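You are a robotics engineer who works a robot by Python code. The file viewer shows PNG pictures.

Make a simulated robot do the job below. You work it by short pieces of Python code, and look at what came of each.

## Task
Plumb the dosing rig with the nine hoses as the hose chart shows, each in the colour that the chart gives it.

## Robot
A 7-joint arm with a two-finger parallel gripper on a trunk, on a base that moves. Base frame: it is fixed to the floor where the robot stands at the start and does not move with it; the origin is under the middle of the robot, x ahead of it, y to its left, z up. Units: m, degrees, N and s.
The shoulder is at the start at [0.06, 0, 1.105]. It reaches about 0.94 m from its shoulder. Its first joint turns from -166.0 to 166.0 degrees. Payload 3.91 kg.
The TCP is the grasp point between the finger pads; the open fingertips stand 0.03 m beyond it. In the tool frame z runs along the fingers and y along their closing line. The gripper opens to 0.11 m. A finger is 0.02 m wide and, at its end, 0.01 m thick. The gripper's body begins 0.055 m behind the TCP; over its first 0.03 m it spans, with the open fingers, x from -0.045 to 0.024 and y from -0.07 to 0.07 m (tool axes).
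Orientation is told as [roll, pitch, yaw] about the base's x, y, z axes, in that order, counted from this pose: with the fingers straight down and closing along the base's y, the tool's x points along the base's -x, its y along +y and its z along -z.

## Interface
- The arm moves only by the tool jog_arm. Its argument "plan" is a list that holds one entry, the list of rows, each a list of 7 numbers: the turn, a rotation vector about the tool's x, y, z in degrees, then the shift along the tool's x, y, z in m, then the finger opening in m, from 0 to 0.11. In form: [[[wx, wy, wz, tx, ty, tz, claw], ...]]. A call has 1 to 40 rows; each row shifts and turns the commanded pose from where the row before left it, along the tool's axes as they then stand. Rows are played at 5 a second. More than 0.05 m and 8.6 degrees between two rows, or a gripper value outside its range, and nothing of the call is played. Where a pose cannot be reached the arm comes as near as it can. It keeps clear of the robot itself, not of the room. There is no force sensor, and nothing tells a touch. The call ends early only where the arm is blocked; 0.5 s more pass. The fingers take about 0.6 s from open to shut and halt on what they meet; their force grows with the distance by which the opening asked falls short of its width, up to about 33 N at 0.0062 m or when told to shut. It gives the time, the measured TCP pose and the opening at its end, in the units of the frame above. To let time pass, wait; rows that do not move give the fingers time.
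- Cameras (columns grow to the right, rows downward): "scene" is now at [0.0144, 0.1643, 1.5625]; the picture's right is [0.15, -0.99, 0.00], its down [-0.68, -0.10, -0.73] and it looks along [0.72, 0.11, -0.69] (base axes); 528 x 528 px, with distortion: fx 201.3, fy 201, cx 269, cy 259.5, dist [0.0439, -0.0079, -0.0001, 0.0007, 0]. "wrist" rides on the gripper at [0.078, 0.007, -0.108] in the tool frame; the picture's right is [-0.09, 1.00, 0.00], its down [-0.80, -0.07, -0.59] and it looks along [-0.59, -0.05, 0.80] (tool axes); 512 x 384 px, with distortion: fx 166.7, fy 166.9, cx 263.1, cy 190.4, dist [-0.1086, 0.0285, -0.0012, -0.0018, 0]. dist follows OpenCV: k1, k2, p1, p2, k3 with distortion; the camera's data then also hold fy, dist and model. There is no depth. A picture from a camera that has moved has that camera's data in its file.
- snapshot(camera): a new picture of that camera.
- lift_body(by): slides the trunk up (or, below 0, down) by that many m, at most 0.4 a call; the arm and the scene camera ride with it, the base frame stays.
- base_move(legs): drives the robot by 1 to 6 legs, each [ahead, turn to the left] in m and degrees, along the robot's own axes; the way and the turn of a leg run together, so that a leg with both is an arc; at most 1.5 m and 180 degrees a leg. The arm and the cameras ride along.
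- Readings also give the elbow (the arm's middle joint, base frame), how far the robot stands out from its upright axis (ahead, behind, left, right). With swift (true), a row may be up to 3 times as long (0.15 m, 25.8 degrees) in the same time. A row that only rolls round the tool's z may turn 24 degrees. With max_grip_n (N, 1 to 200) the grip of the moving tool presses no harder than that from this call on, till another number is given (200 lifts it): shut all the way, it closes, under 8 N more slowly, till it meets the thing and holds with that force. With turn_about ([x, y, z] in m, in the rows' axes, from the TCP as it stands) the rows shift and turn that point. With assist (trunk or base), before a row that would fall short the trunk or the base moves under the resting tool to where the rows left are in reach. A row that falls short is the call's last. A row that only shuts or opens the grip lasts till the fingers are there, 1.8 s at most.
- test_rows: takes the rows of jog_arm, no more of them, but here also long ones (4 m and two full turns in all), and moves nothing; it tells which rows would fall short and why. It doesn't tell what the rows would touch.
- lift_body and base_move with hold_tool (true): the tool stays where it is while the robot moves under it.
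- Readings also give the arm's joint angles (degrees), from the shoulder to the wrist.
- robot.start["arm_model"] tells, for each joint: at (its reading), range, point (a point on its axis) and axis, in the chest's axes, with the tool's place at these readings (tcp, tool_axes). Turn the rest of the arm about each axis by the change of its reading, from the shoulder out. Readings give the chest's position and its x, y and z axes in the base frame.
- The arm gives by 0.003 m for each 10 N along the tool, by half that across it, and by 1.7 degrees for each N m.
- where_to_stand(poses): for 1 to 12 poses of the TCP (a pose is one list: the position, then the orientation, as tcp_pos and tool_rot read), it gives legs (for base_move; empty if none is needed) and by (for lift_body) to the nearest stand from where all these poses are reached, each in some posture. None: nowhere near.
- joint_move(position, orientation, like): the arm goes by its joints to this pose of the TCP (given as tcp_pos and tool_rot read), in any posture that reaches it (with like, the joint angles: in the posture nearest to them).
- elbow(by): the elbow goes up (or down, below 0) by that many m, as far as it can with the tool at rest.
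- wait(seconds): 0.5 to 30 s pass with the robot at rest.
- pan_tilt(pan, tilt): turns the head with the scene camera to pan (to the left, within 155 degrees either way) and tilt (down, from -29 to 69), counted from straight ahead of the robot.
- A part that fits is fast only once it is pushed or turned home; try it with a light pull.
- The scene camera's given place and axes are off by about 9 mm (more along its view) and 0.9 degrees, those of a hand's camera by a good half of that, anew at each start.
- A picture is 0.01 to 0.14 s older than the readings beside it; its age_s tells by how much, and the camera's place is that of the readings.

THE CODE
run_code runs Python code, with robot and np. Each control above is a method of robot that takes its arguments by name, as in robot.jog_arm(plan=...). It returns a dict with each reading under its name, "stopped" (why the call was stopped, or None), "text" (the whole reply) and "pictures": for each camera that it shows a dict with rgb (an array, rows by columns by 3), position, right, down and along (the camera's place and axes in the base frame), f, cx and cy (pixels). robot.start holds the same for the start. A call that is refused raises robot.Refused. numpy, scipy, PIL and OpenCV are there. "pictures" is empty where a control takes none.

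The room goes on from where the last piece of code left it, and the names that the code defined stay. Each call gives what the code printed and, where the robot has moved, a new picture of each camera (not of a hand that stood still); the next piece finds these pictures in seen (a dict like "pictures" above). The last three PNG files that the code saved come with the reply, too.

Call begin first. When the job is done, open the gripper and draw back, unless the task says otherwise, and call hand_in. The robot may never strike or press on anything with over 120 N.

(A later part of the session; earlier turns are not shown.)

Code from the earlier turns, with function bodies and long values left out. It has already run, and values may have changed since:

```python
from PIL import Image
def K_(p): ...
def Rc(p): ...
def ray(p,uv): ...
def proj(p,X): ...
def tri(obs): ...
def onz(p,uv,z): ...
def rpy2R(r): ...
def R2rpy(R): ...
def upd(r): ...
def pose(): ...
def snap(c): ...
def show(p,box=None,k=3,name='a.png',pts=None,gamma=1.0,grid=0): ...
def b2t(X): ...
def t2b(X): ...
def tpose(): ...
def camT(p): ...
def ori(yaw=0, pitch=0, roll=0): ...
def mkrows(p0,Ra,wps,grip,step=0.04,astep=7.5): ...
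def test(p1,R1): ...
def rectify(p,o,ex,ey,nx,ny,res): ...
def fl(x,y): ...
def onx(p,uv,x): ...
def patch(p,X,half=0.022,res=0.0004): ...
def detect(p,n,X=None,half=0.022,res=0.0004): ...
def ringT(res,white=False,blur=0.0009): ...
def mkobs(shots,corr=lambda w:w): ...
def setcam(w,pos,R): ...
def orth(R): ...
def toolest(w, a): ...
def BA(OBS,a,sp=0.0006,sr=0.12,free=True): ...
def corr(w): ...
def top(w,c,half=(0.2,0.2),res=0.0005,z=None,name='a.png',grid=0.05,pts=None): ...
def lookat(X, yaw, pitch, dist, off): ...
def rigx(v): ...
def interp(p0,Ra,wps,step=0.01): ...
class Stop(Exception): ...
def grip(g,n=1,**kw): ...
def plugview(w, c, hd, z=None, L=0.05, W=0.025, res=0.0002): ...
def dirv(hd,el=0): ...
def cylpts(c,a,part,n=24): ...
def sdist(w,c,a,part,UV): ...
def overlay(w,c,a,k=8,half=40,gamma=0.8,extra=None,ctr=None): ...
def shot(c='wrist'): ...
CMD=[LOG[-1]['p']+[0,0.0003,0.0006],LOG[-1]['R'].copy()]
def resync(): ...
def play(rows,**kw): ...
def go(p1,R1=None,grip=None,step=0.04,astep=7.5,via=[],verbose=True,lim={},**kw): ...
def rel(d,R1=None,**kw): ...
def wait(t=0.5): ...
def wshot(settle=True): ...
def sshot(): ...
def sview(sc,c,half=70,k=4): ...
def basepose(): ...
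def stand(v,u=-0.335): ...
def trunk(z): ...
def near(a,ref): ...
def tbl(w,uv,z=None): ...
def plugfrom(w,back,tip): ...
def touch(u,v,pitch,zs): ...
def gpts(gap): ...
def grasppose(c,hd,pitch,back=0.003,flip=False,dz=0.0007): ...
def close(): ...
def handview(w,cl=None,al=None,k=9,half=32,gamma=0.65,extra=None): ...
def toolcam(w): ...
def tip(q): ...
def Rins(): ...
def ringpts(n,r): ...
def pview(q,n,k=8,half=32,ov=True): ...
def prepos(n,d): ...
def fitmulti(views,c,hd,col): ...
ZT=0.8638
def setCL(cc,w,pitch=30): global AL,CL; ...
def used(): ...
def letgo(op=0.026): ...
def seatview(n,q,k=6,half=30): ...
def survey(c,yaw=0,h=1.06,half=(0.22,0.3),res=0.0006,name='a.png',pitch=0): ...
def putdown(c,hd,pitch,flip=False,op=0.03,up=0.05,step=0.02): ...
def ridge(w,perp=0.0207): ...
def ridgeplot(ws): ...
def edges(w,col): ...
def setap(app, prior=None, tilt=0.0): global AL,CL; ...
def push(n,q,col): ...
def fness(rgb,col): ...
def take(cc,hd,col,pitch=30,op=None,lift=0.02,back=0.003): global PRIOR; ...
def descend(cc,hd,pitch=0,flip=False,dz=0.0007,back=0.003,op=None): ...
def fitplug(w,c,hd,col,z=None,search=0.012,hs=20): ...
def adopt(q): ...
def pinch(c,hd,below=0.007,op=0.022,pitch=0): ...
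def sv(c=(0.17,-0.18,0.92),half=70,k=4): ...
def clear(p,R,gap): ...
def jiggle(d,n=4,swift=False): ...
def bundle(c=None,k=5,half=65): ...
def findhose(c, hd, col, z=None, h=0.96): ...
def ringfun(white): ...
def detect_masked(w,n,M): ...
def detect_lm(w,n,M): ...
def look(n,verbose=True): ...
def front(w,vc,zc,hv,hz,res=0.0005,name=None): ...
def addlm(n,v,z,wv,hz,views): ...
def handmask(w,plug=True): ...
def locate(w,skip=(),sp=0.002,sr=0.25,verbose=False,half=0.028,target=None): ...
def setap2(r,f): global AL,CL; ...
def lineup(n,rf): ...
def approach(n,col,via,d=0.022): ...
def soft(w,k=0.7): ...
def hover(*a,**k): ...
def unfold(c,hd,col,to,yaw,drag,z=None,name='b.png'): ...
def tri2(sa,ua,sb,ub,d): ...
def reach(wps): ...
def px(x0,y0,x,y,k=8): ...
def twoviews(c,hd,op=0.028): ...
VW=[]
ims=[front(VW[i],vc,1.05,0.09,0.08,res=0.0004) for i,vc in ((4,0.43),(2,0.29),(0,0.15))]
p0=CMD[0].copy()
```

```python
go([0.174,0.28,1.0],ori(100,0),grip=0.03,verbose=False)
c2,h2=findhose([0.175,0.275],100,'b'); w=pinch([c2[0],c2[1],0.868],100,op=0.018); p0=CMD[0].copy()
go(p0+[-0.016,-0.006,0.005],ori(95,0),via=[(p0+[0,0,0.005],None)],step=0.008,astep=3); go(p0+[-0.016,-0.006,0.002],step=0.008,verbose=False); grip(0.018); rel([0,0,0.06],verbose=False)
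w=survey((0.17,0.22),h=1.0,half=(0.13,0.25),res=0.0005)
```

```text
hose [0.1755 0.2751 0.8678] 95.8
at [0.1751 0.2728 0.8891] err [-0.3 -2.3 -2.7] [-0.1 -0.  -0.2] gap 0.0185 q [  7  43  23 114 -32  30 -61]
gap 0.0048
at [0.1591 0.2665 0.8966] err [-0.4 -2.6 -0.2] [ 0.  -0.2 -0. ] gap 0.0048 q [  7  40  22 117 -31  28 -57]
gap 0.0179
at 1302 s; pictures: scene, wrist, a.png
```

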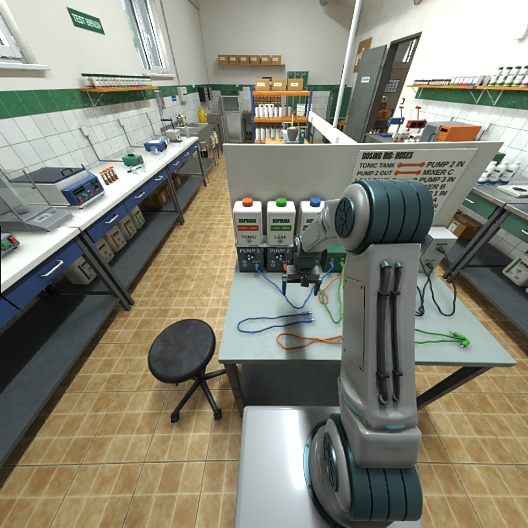

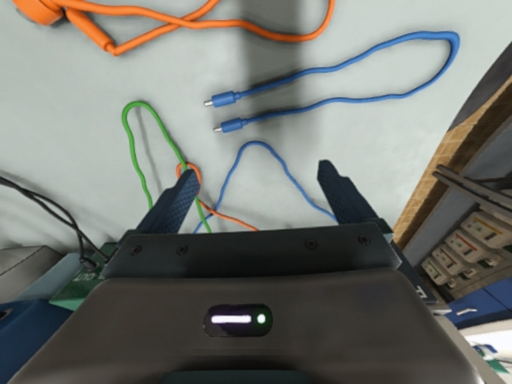

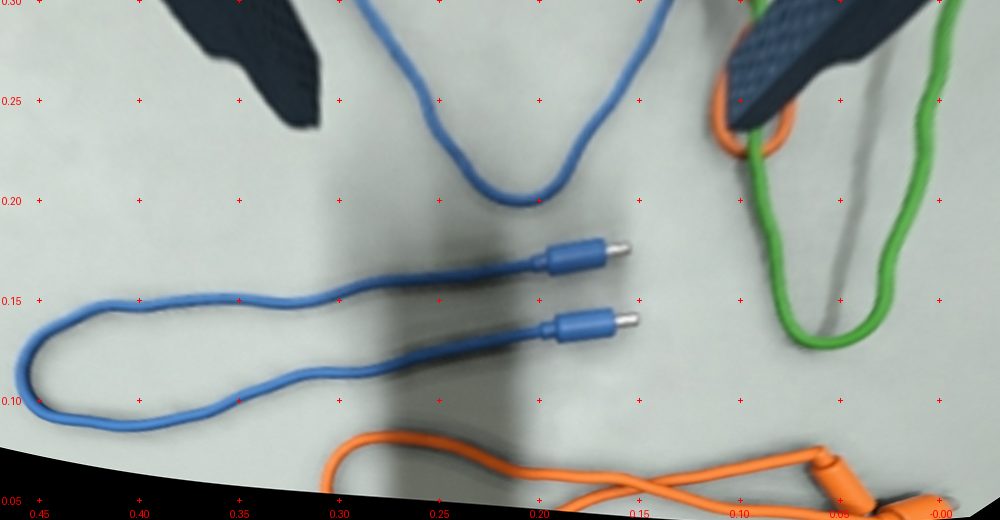

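```python
w,cc,hd=hover([0.172,0.181],-82,'b',pitch=30,h=0.04,op=0.024,search=0.008,via=[(np.array([0.17,0.2,1.0]),ori(-82,30))])
```

```text
at [0.1683 0.1941 0.9316] err [-1.6 -2.  -0.5] [-0.4  0.  -0.1] gap 0.0245 q [-43  43 -35 117 -14  31 110]
plug [0.1691 0.1842 0.8708] -80.7 q 0.85
at 1306 s; pictures: scene, wrist, a.png
```

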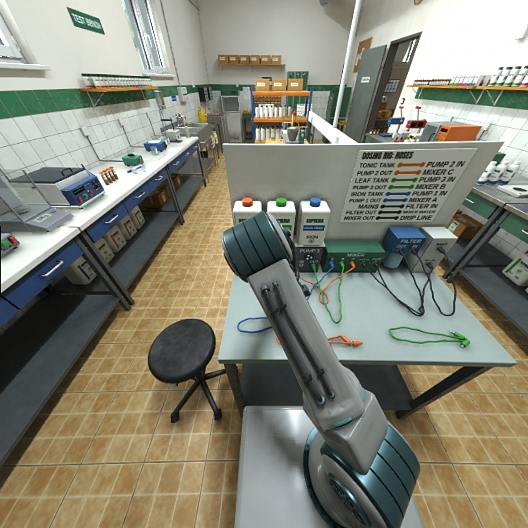

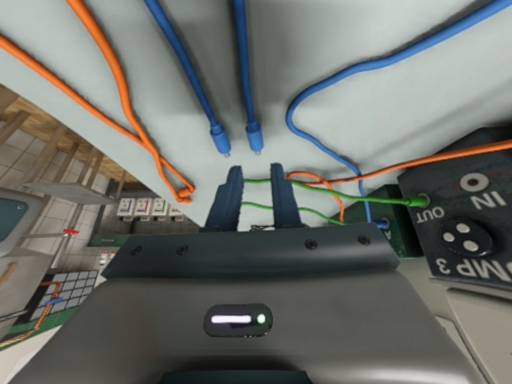

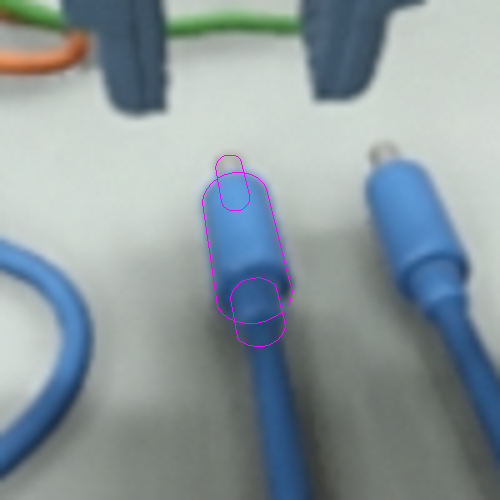

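```python
w2=take(cc,hd,'b')
```

```text
at [0.1649 0.1977 0.8913] err [-1.8 -0.5  1.1] [-0.4  0.1 -0.2] gap 0.0244 q [-42  49 -33 116 -13  26 111]
touch lag 1.1
gap 0.0133
ring,front -1.4999999999999876 29.50000000000004 prior 13.7
along 14.5 perp 20.4
at 1310 s; pictures: scene, wrist, b.png
```

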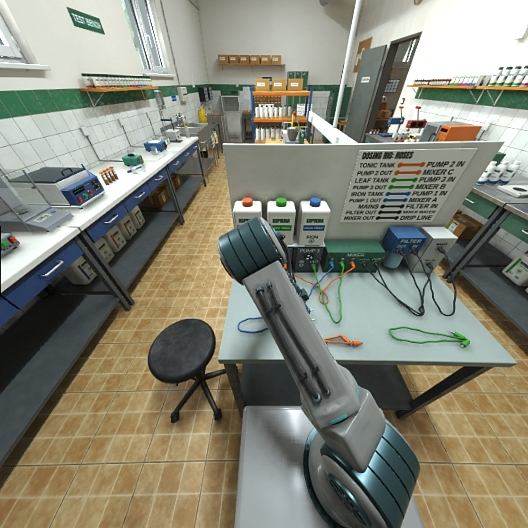

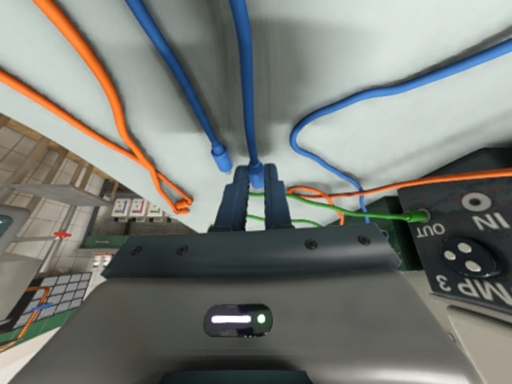

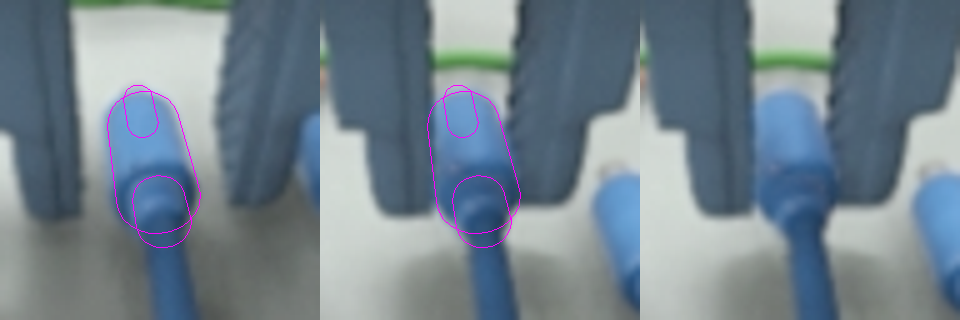

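```python
rf=approach('P1in','b',[(np.array([0.18,0.21,0.96]),ori(-75,30)),(np.array([0.26,0.27,0.985]),ori(-50,30)),(np.array([0.32,0.36,0.985]),ori(-25,30))])
```

```text
at [0.3546 0.4563 0.937 ] err [ 1.4 -1.3 -1.3] [ 0.2 -0.3 -0.4] gap 0.0133 q [-30  52  -4  83 -30  21  55]
tip-port [-20.3  -2.2  -0.4] lag [ 1.7 -1.8 -0.4] rot [ 0.1 -0.  -0.5] read [ 1.5 -0.9 -1.6] ['P2in', 'P3in', 'P1in', 'p2IN', 'p2OUT', 'p3IN'] gap 0.0133
ring,front (np.float64(-1.7499999999999876), np.float64(30.500000000000043))
at 1316 s; pictures: scene, wrist, a.png, c.png
```

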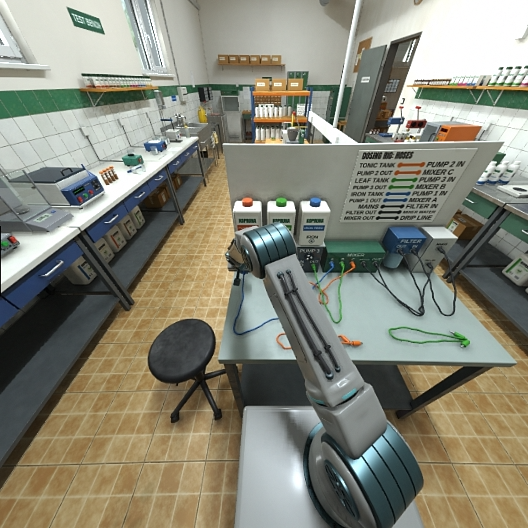

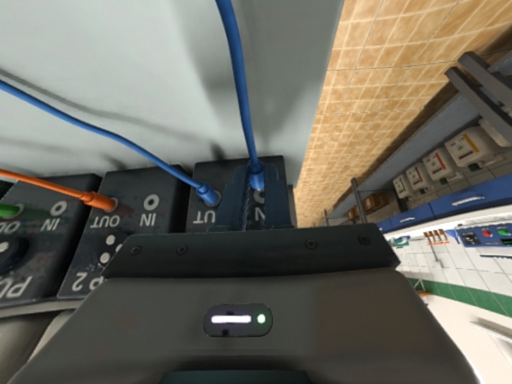

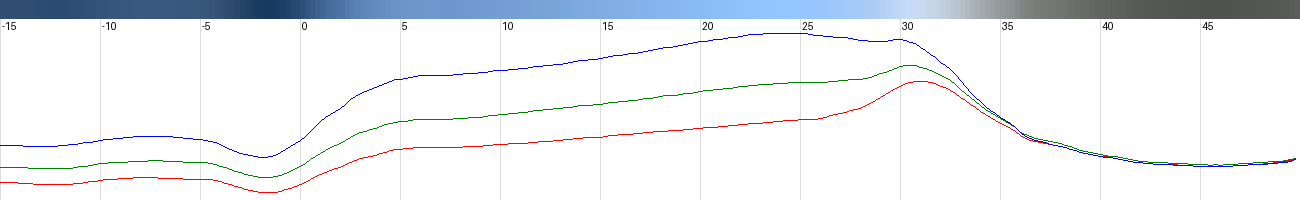

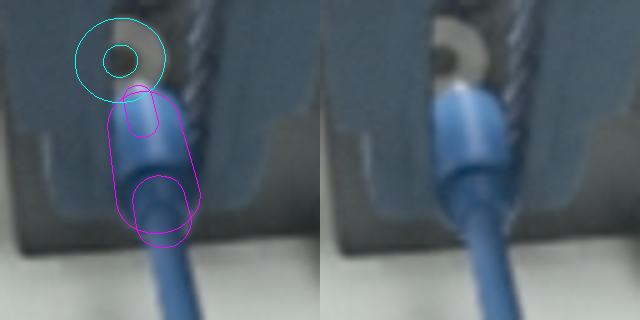

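```python
q=lineup('P1in',rf)
if max(abs(q['e'][1:]))<0.8 and len(q['ob'])>=2:
    ok,q=push('P1in',q,'b'); print(ok)
```

```text
along 14.5 perp 20.5 nose-down 0.0
tip-port [-20.3  -2.3  -0.4] lag [ 1.7 -1.9 -0.5] rot [ 0.1 -0.  -0.5] read [ 1.4 -1.  -1.7] ['P2in', 'P3in', 'P1in', 'p2IN', 'p2OUT', 'p3IN'] gap 0.0133
tip-port [-5.2 -1.1  0.1] lag [-0.2 -1.2 -0.1] rot [ 0.3 -0.3 -0.4] read [0.7 0.4 0.2] ['P2in', 'p2IN', 'p2OUT', 'p3IN'] gap 0.0133
tip-port [-5.  -0.  -0.4] lag [-0.  -0.9 -0.5] rot [ 0.2 -0.3 -0.4] read [-0.7 -0.3 -1.6] ['P2in', 'p2IN', 'p2OUT', 'p3IN'] gap 0.0133
bottomed at 11.8
depth/lag -2.3/-0.4 -0.4/-0.4 1.4/-0.5 2.7/-1.1 5.2/-0.7 5.4/-2.5 6.2/-3.6 7.0/-4.7 7.8/-5.9 11.5/-4.2 11.8/-5.1 11.8/-6.3 rings 4 gap 0.0133
pull test held: True (moved 0.08 lag 1.7 ) seat offset [ 0.09 -0.6  -0.59]
True
at 1337 s; pictures: scene, wrist, c.png, a.png
```

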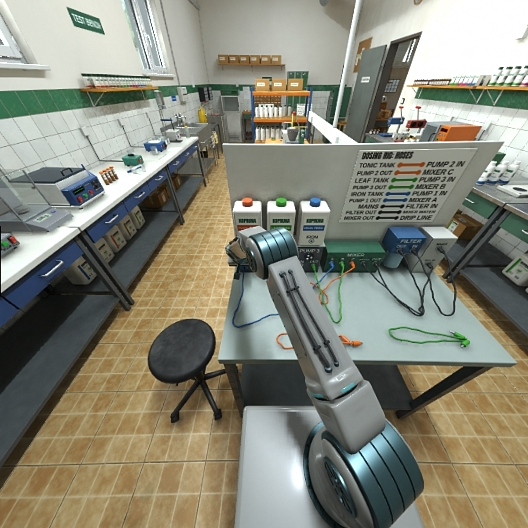

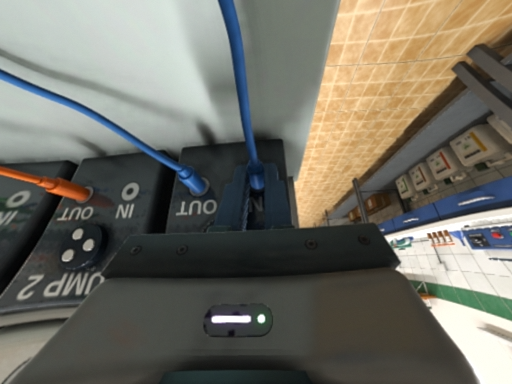

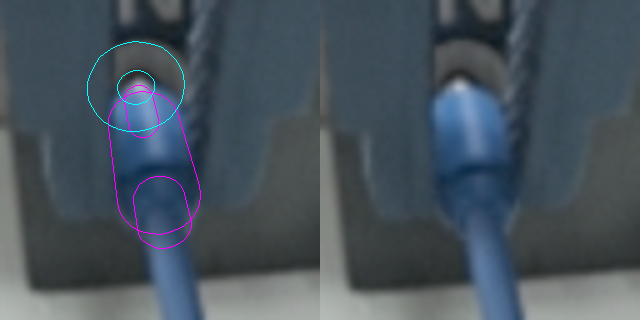

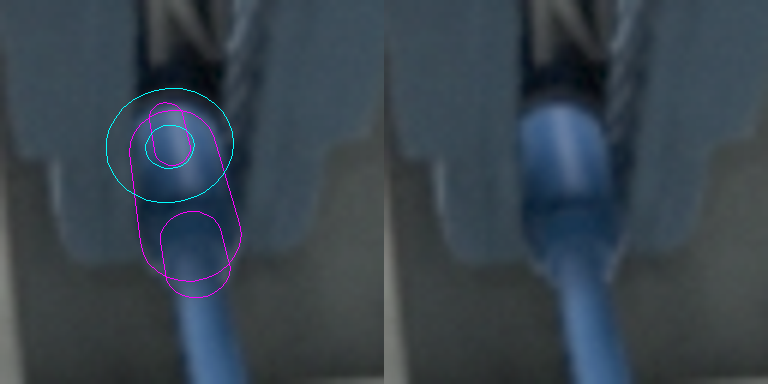

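```python
letgo()
go([0.25,0.40,1.04],ori(0,15),verbose=False)
w=survey((0.14,0.2),h=1.06,half=(0.2,0.33),res=0.0006)
go([0.06,0.07,0.98],ori(0,0),verbose=False); w=wshot()
top(w,np.array([0.06,0.07,ZT+0.007]),(0.07,0.13),0.00025,z=ZT+0.007,name='b.png',grid=0.02)
```

```text
gap 0.0253
at 1346 s; pictures: scene, wrist, a.png, b.png
```

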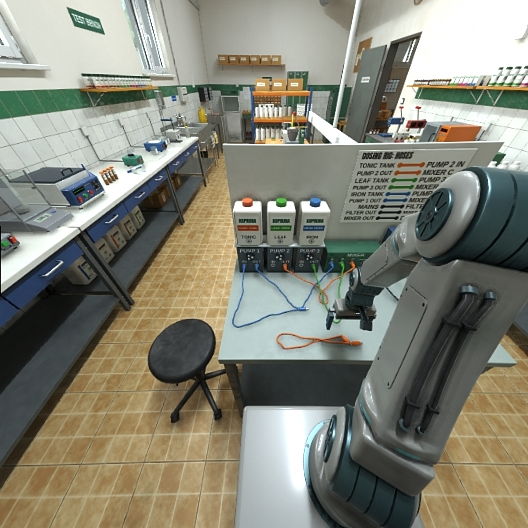

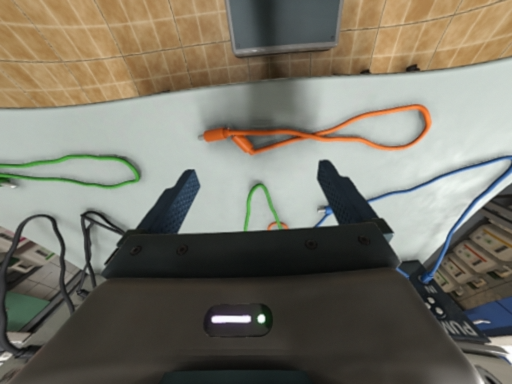

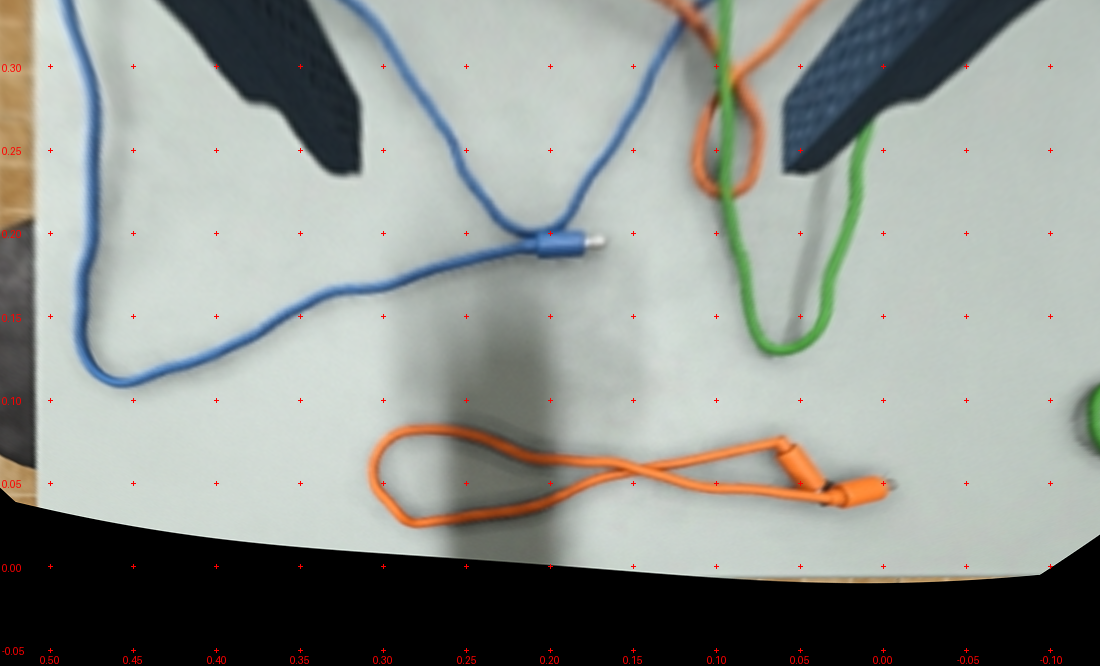

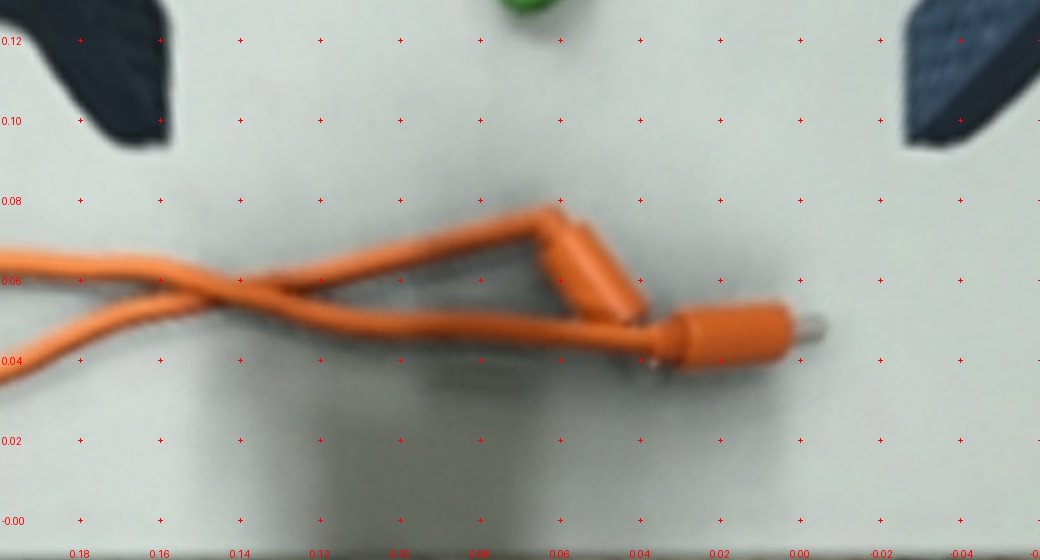

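```python
w,cc,hd=hover([0.046,0.016],-86,'o',pitch=10,h=0.04,op=0.026,search=0.008,z=ZT+0.009,via=[(np.array([0.05,0.03,0.99]),ori(-86,10))])
```

```text
at [0.0416 0.0256 0.9349] err [-3.9  2.7  0. ] [-0.4 -0.1 -0.4] gap 0.0262 q [  3  26 -20 137  -4  14  69]
plug [0.0422 0.0209 0.8728] -81.1 q 0.77
at 1349 s; pictures: scene, wrist, a.png
```

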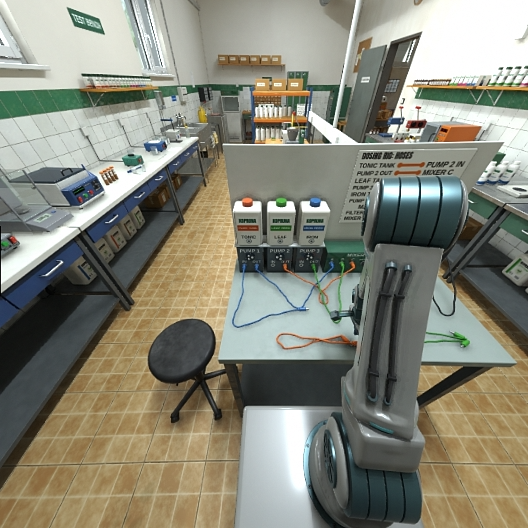

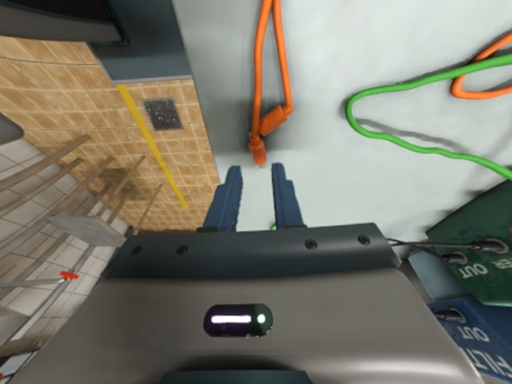

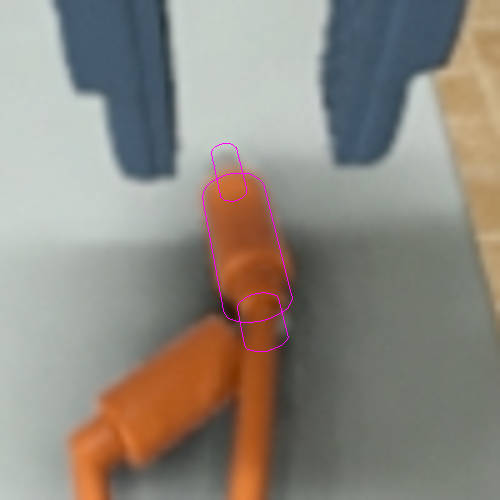

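```python
p_,R_=grasppose([0.0425,0.017,ZT+0.009],-82,10,back=0.0)
go(p_,R_,via=[(p_+[0,0,0.025],R_)],step=0.01); close(); rel([0,0,0.035],step=0.012)
p2,R2=grasppose([0.105,0.012,ZT+0.007],-82,28,dz=0.003,back=0)
go(p2+[0,0,0.03],R2,step=0.01,astep=4); w0=wshot()
Image.fromarray(w0['rgb']).resize((1024,768),Image.BICUBIC).save('a.png')
```

```text
at [0.0422 0.0226 0.8947] err [ 0.3  1.8 -0.2] [-0.4 -0.1 -0.3] gap 0.0262 q [  7  33 -16 137  -4   7  66]
gap 0.0134
at [0.0417 0.0215 0.9309] err [-0.3  0.7  1. ] [-0.4 -0.1 -0.3] gap 0.0134 q [  5  27 -18 137  -4  12  66]
at [0.102  0.0255 0.9241] err [-1.2  1.  -0.5] [-0.3  0.  -0.5] gap 0.0134 q [-27  41 -43 131  -5  10  82]
at 1355 s; pictures: scene, wrist, a.png
```

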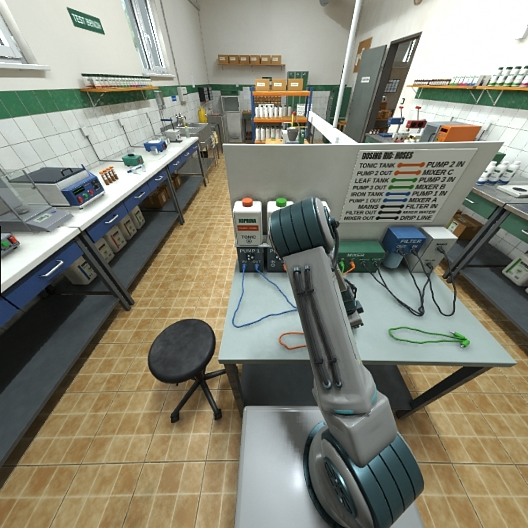

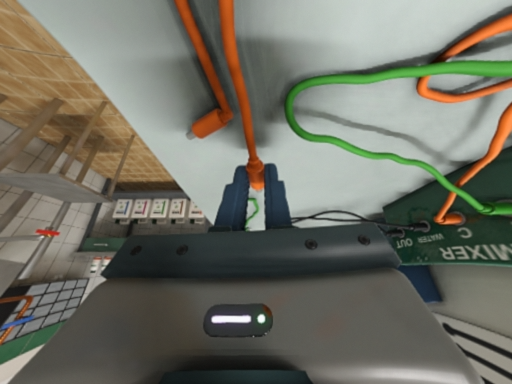

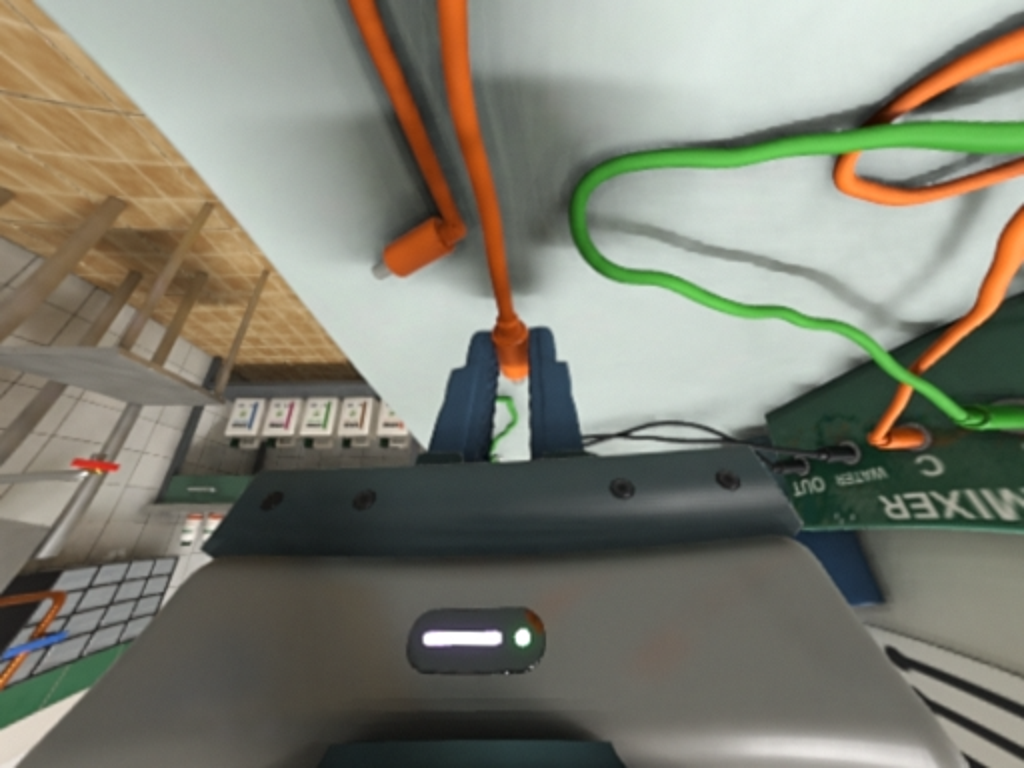

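```python
print(edges(w0,'o'))
go(p2,R2,step=0.01); grip(0.026); rel([0,0,0.04],step=0.015,verbose=False)
w,cc,hd=hover([0.105,0.012],-82,'o',pitch=30,h=0.04,op=0.026)
```

```text
(np.float64(-2.7499999999999885), np.float64(32.50000000000004))
at [0.1029 0.0251 0.8965] err [-0.3  0.5  1.9] [-0.1 -0.  -0.4] gap 0.0134 q [-25  46 -40 130  -4   6  82]
gap 0.0255
at [0.1016 0.0284 0.933 ] err [-1.2  1.3  0.9] [-0.2  0.1 -0.4] gap 0.0255 q [-31  42 -46 131  -5  10  82]
plug [0.1006 0.015  0.8708] -83.1 q 0.83
at 1358 s; pictures: scene, wrist, a.png
```

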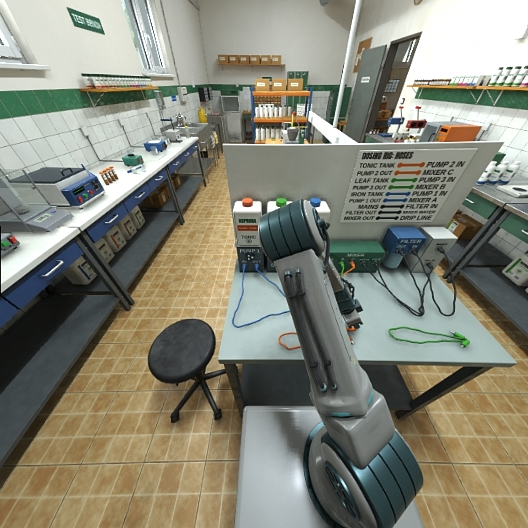

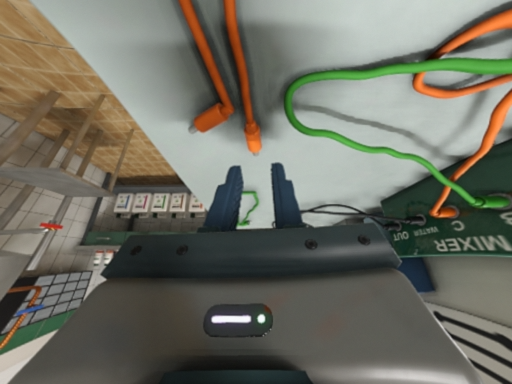

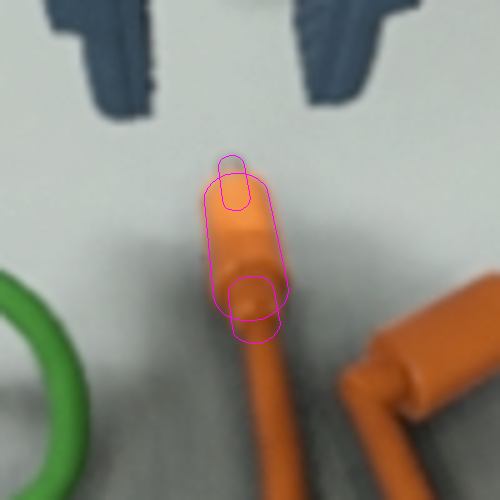

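```python
w2=take(cc,hd,'o')
rf=approach('Tonic','o',[(np.array([0.11,0.04,0.98]),ori(-80,30)),(np.array([0.2,0.17,1.05]),ori(-50,30)),(np.array([0.29,0.32,1.09]),ori(-20,30))])
```

```text
at [0.0988 0.0291 0.8903] err [-0.1  0.   0.1] [-0.2  0.1 -0. ] gap 0.0258 q [-28  48 -42 131  -2   5  84]
touch lag 0.4
gap 0.0132
ring,front -6.999999999999992 29.50000000000004 prior 14.2
along 11.1 perp 21.4
at [0.3603 0.4272 1.0837] err [ 3.4 -0.4 -1.1] [ 0.2  0.  -0.2] gap 0.0137 q [-31  39 -11  81  -9  33  31]
tip-port [-19.4  -1.2  -0.4] lag [ 2.5 -1.  -0.5] rot [ 0.2 -0.  -0.3] read [ 3.1 -0.8 -0.6] ['P2in', 'P3in', 'Leaf', 'Iron', 'p1IN', 'p2IN', 'p2OUT', 'p3IN', 'tIron', 'tLeaf', 'PU2', 'P_2', 'PU3', 'P_3'] gap 0.0137
ring,front (np.float64(-0.24999999999998634), np.float64(30.00000000000004))
at 1369 s; pictures: scene, wrist, b.png, a.png, c.png
```

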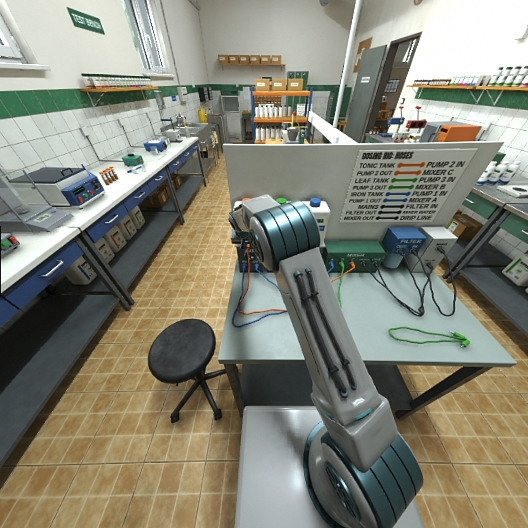

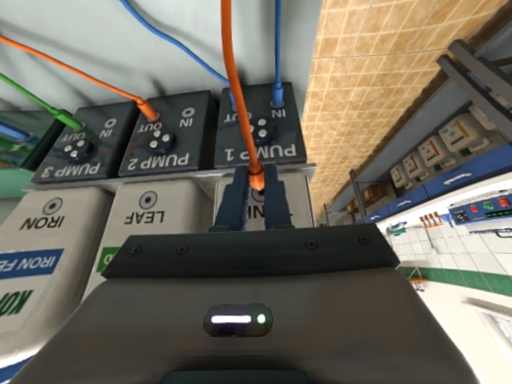

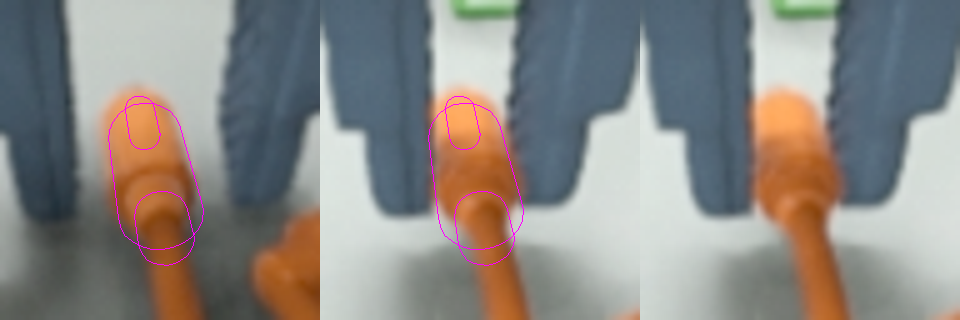

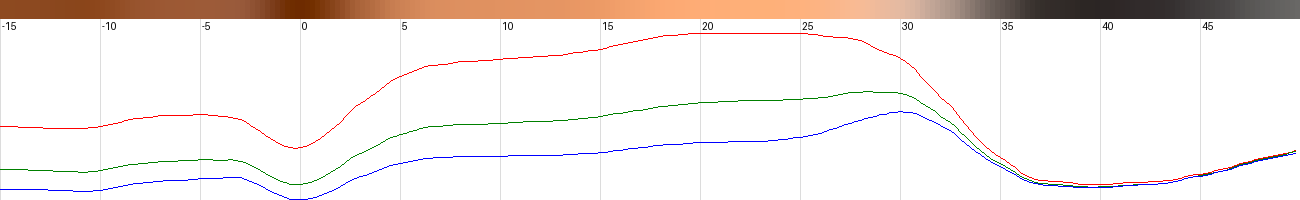

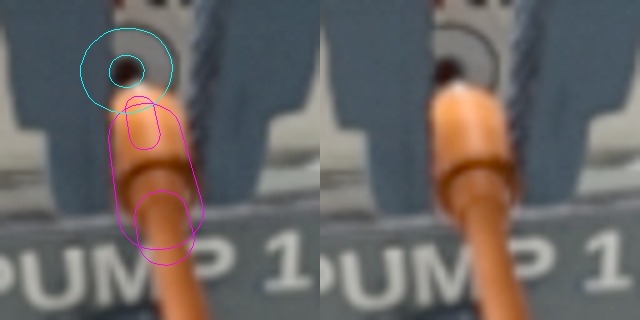

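```python
q=lineup('Tonic',rf)
if max(abs(q['e'][1:]))<0.8 and len(q['ob'])>=2:
    ok,q=push('Tonic',q,'o'); print(ok)
```

```text
along 15.6 perp 20.4 nose-down 0.0
tip-port [-20.   -1.5  -0.9] lag [ 2.  -1.3 -0.9] rot [ 0.2 -0.  -0.3] read [ 2.3 -2.  -0.3] ['P2in', 'P3in', 'Leaf', 'Tonic', 'Iron', 'p1IN', 'p2IN', 'p2OUT', 'p3IN', 'tIron', 'PU2', 'P_2', 'PU3', 'P_3'] gap 0.0137
tip-port [-4.8 -0.2  0.2] lag [ 0.2 -0.2  0.1] rot [ 0.1 -0.1 -0.3] read [-0.5  0.7  0.6] ['P2in', 'P3in', 'Leaf', 'Iron', 'p1IN', 'p2IN', 'p2OUT', 'p3IN', 'tLeaf', 'PU1', 'PU2', 'P_2', 'PU3', 'P_3'] gap 0.0137
bottomed at 12.5
depth/lag -1.7/0.1 0.5/0.3 1.9/-0.3 2.8/-1.3 5.1/-1.1 6.3/-1.9 6.9/-3.2 7.7/-4.3 10.6/-3.3 11.9/-4.1 12.4/-4.7 12.5/-5.8 rings 10 gap 0.0137
pull test held: True (moved 0.06 lag 1.4 ) seat offset [ 0.48 -0.05  0.27]
True
at 1386 s; pictures: scene, wrist, c.png, a.png
```

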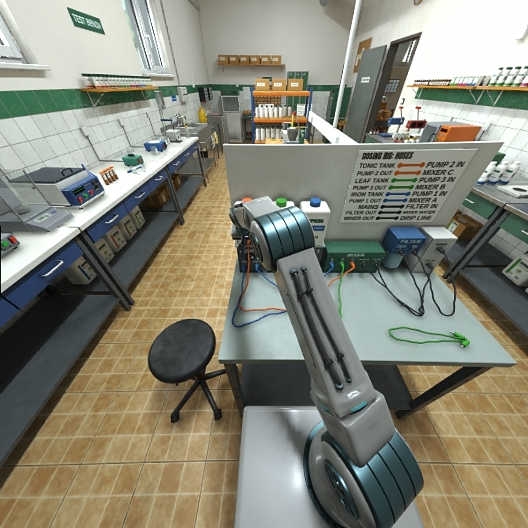

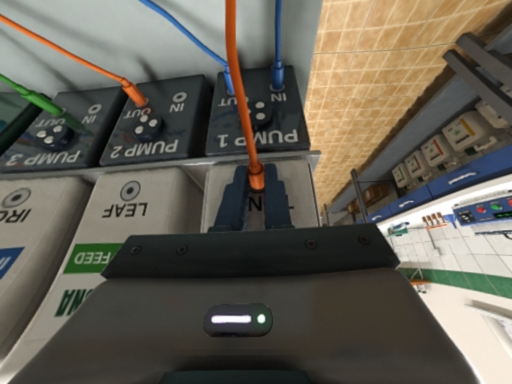

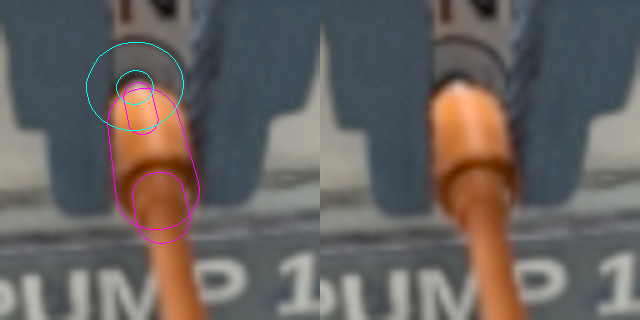

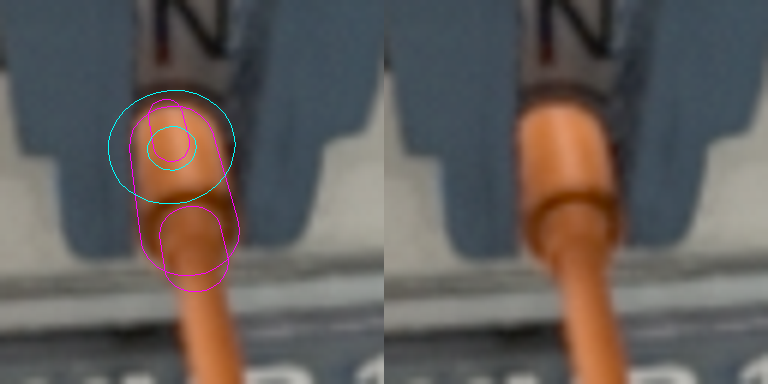

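```python
letgo()
go([0.27,0.36,1.15],ori(0,15),verbose=False)
w=survey((0.18,0.24),h=1.08,half=(0.2,0.3),res=0.0006)
```

```text
gap 0.0256
at 1391 s; pictures: scene, wrist, a.png
```

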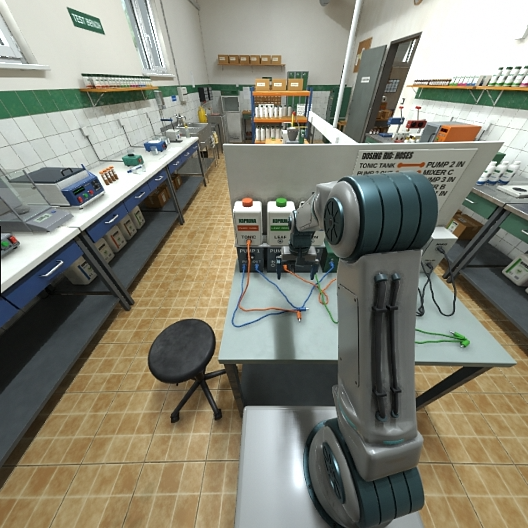

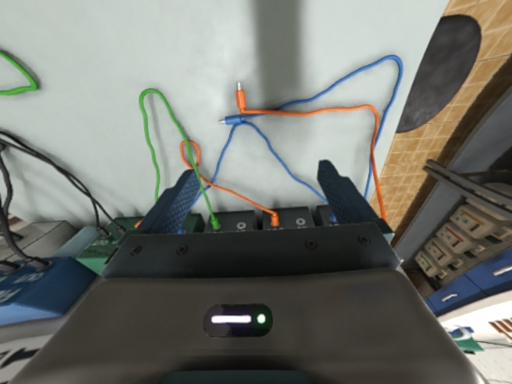

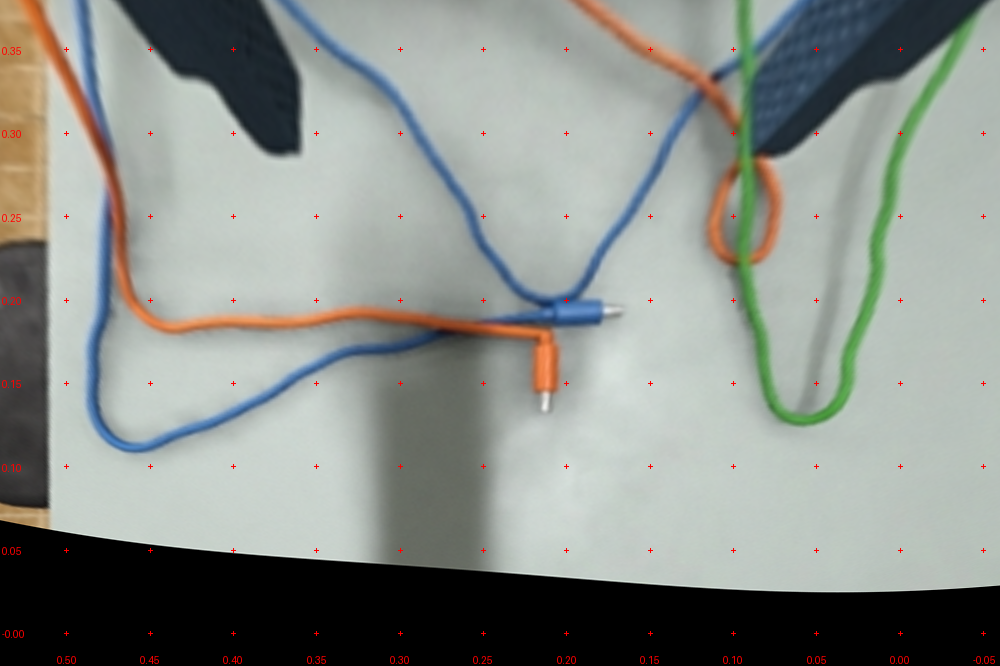

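```python
w,cc,hd=hover([0.16,0.213],180,'o',pitch=0,flip=True,h=0.05,op=0.024,search=0.008)
```

```text
at [0.1623 0.214  0.9422] err [-0.7  1.   0.2] [-0.1  0.1 -0.2] gap 0.0241 q [ -8  32  -5 118   5  30   0]
plug [0.1621 0.2131 0.8708] 181.1 q 0.77
at 1393 s; pictures: scene, wrist, a.png
```

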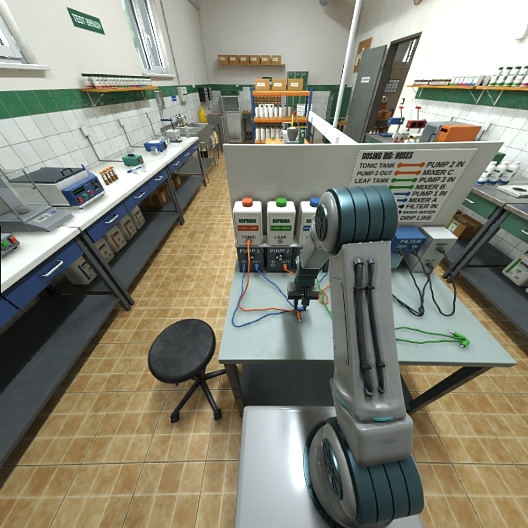

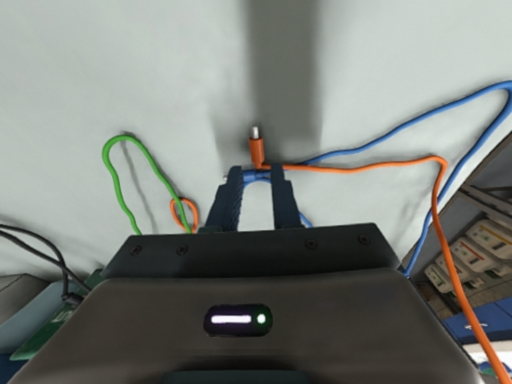

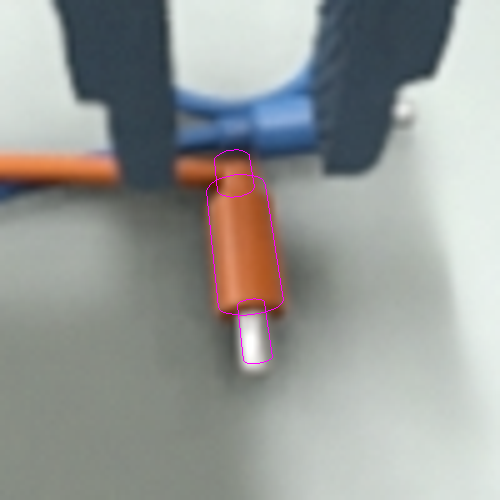

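```python
descend(cc,hd,0,flip=True,back=-0.001); close(); rel([0,0,0.03],step=0.012,verbose=False)
go([0.105,0.22,0.92],ori(160,0),via=[(np.array([0.13,0.21,0.925]),ori(80,0))],step=0.01,astep=6)
w=wshot(); Image.fromarray(w['rgb']).resize((1024,768),Image.BICUBIC).save('a.png')
```

```text
at [0.1601 0.2131 0.8926] err [-0.9  0.   0.6] [-0.1  0.1 -0.3] gap 0.0241 q [ -7  38  -3 118   5  24  -1]
gap 0.0136
at [0.1058 0.2212 0.9183] err [ 0.8  1.2 -1.7] [-0.1 -0.2 -0.3] gap 0.0136 q [  23   35   34  129  -44   28 -114]
at 1404 s; pictures: scene, wrist, a.png
```

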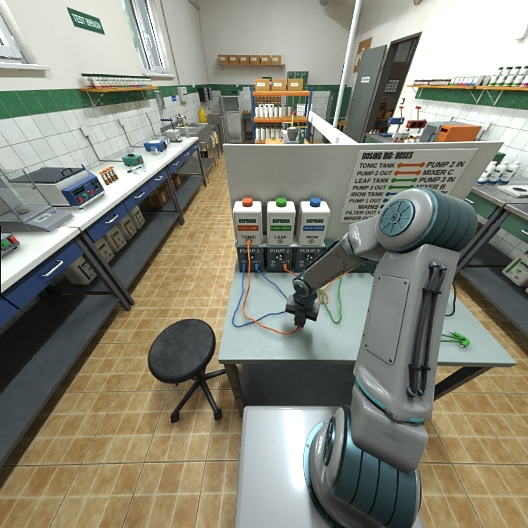

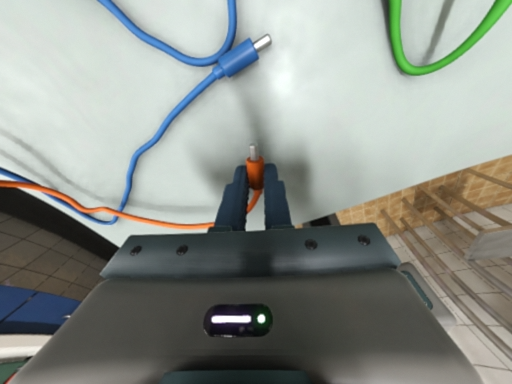

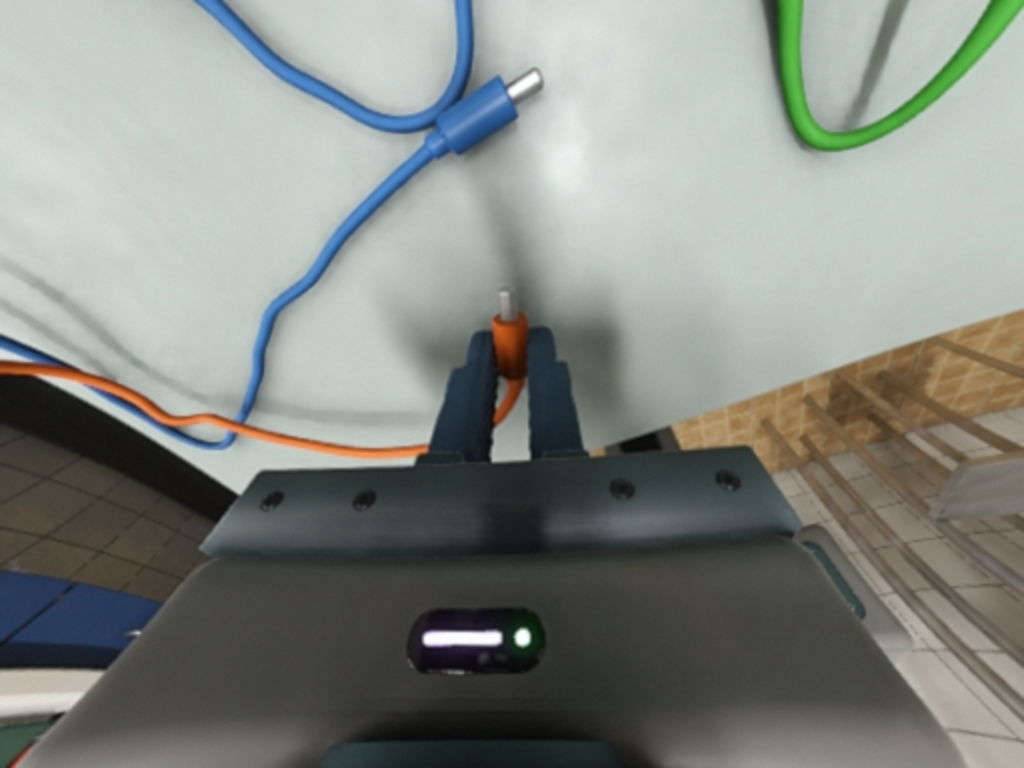

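```python
putdown([0.10,0.215],-40,0,flip=True,op=0.026,up=0.05,step=0.01)
w=wshot(); top(w,np.array([0.12,0.24,ZT+0.007]),(0.1,0.13),0.0003,z=ZT+0.007,name='a.png',grid=0.02)
```

```text
at [0.0965 0.217  0.8939] err [-1.2  0.1  0.6] [-0.1 -0.1 -0.2] gap 0.0136 q [ 16  36  24 130 -43  21 -95]
gap 0.0242
at 1410 s; pictures: scene, wrist, a.png
```

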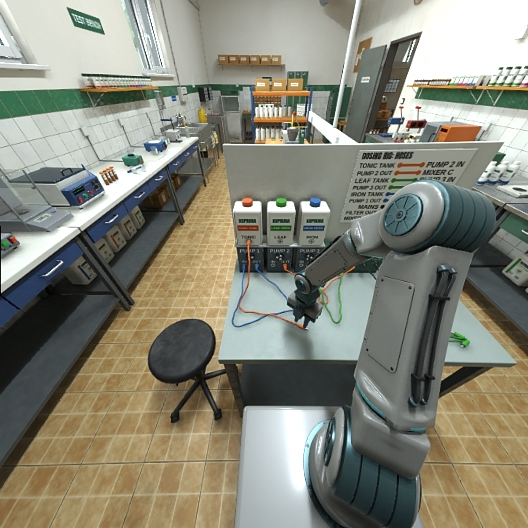

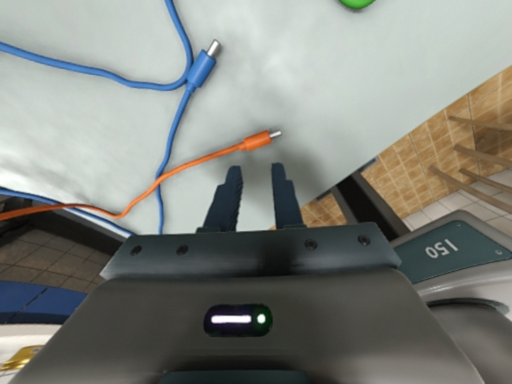

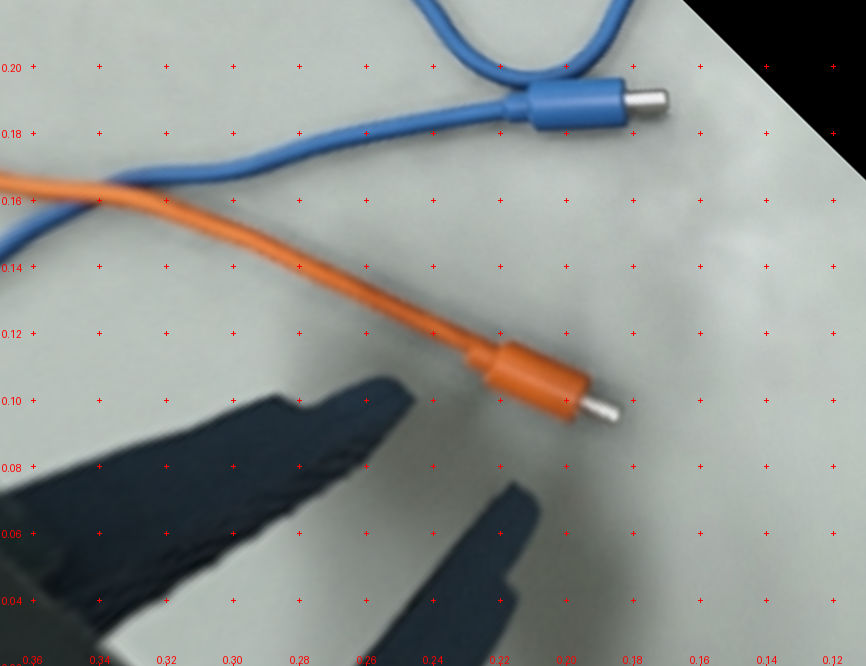

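```python
go([0.11,0.22,1.0],ori(10,10),via=[(np.array([0.10,0.215,0.99]),ori(120,0))],verbose=False)
w,cc,hd=hover([0.105,0.209],-113,'o',pitch=30,h=0.04,op=0.026,via=[(np.array([0.11,0.22,0.99]),ori(-113,30))])
```

```text
at [0.1107 0.2238 0.9308] err [-0.3  0.7 -1.3] [-0.2  0.2 -0.2] gap 0.0264 q [-49  46 -40 116   5  46 123]
plug [0.0041 0.1148 0.8708] -155.9 q 0.1
at 1421 s; pictures: scene, wrist, a.png
```

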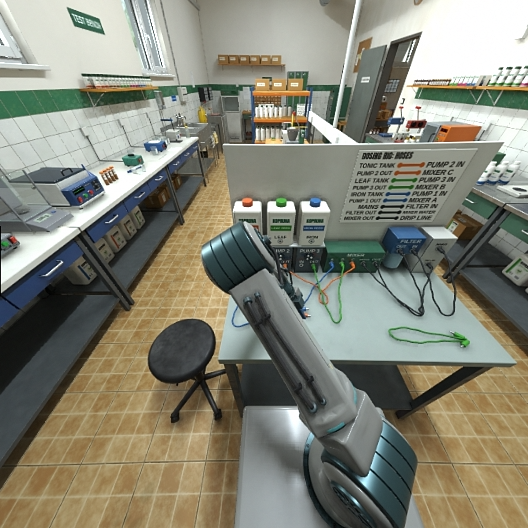

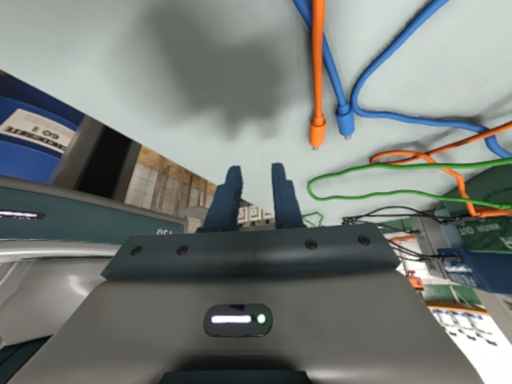

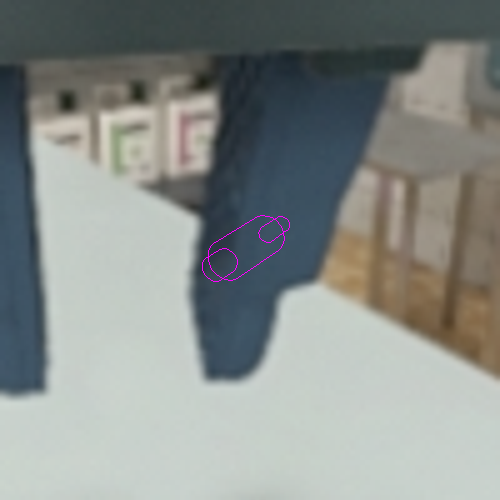

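```python
go([0.15,0.2,0.97],ori(-90,0),verbose=False); w=wshot()
top(w,np.array([0.16,0.24,ZT+0.007]),(0.07,0.1),0.00025,z=ZT+0.007,name='a.png',grid=0.02)
wait(4); w=wshot()
top(w,np.array([0.16,0.24,ZT+0.007]),(0.07,0.1),0.00025,z=ZT+0.007,name='b.png',grid=0.02)
```

```text
at 1427 s; pictures: scene, wrist, a.png, b.png
```

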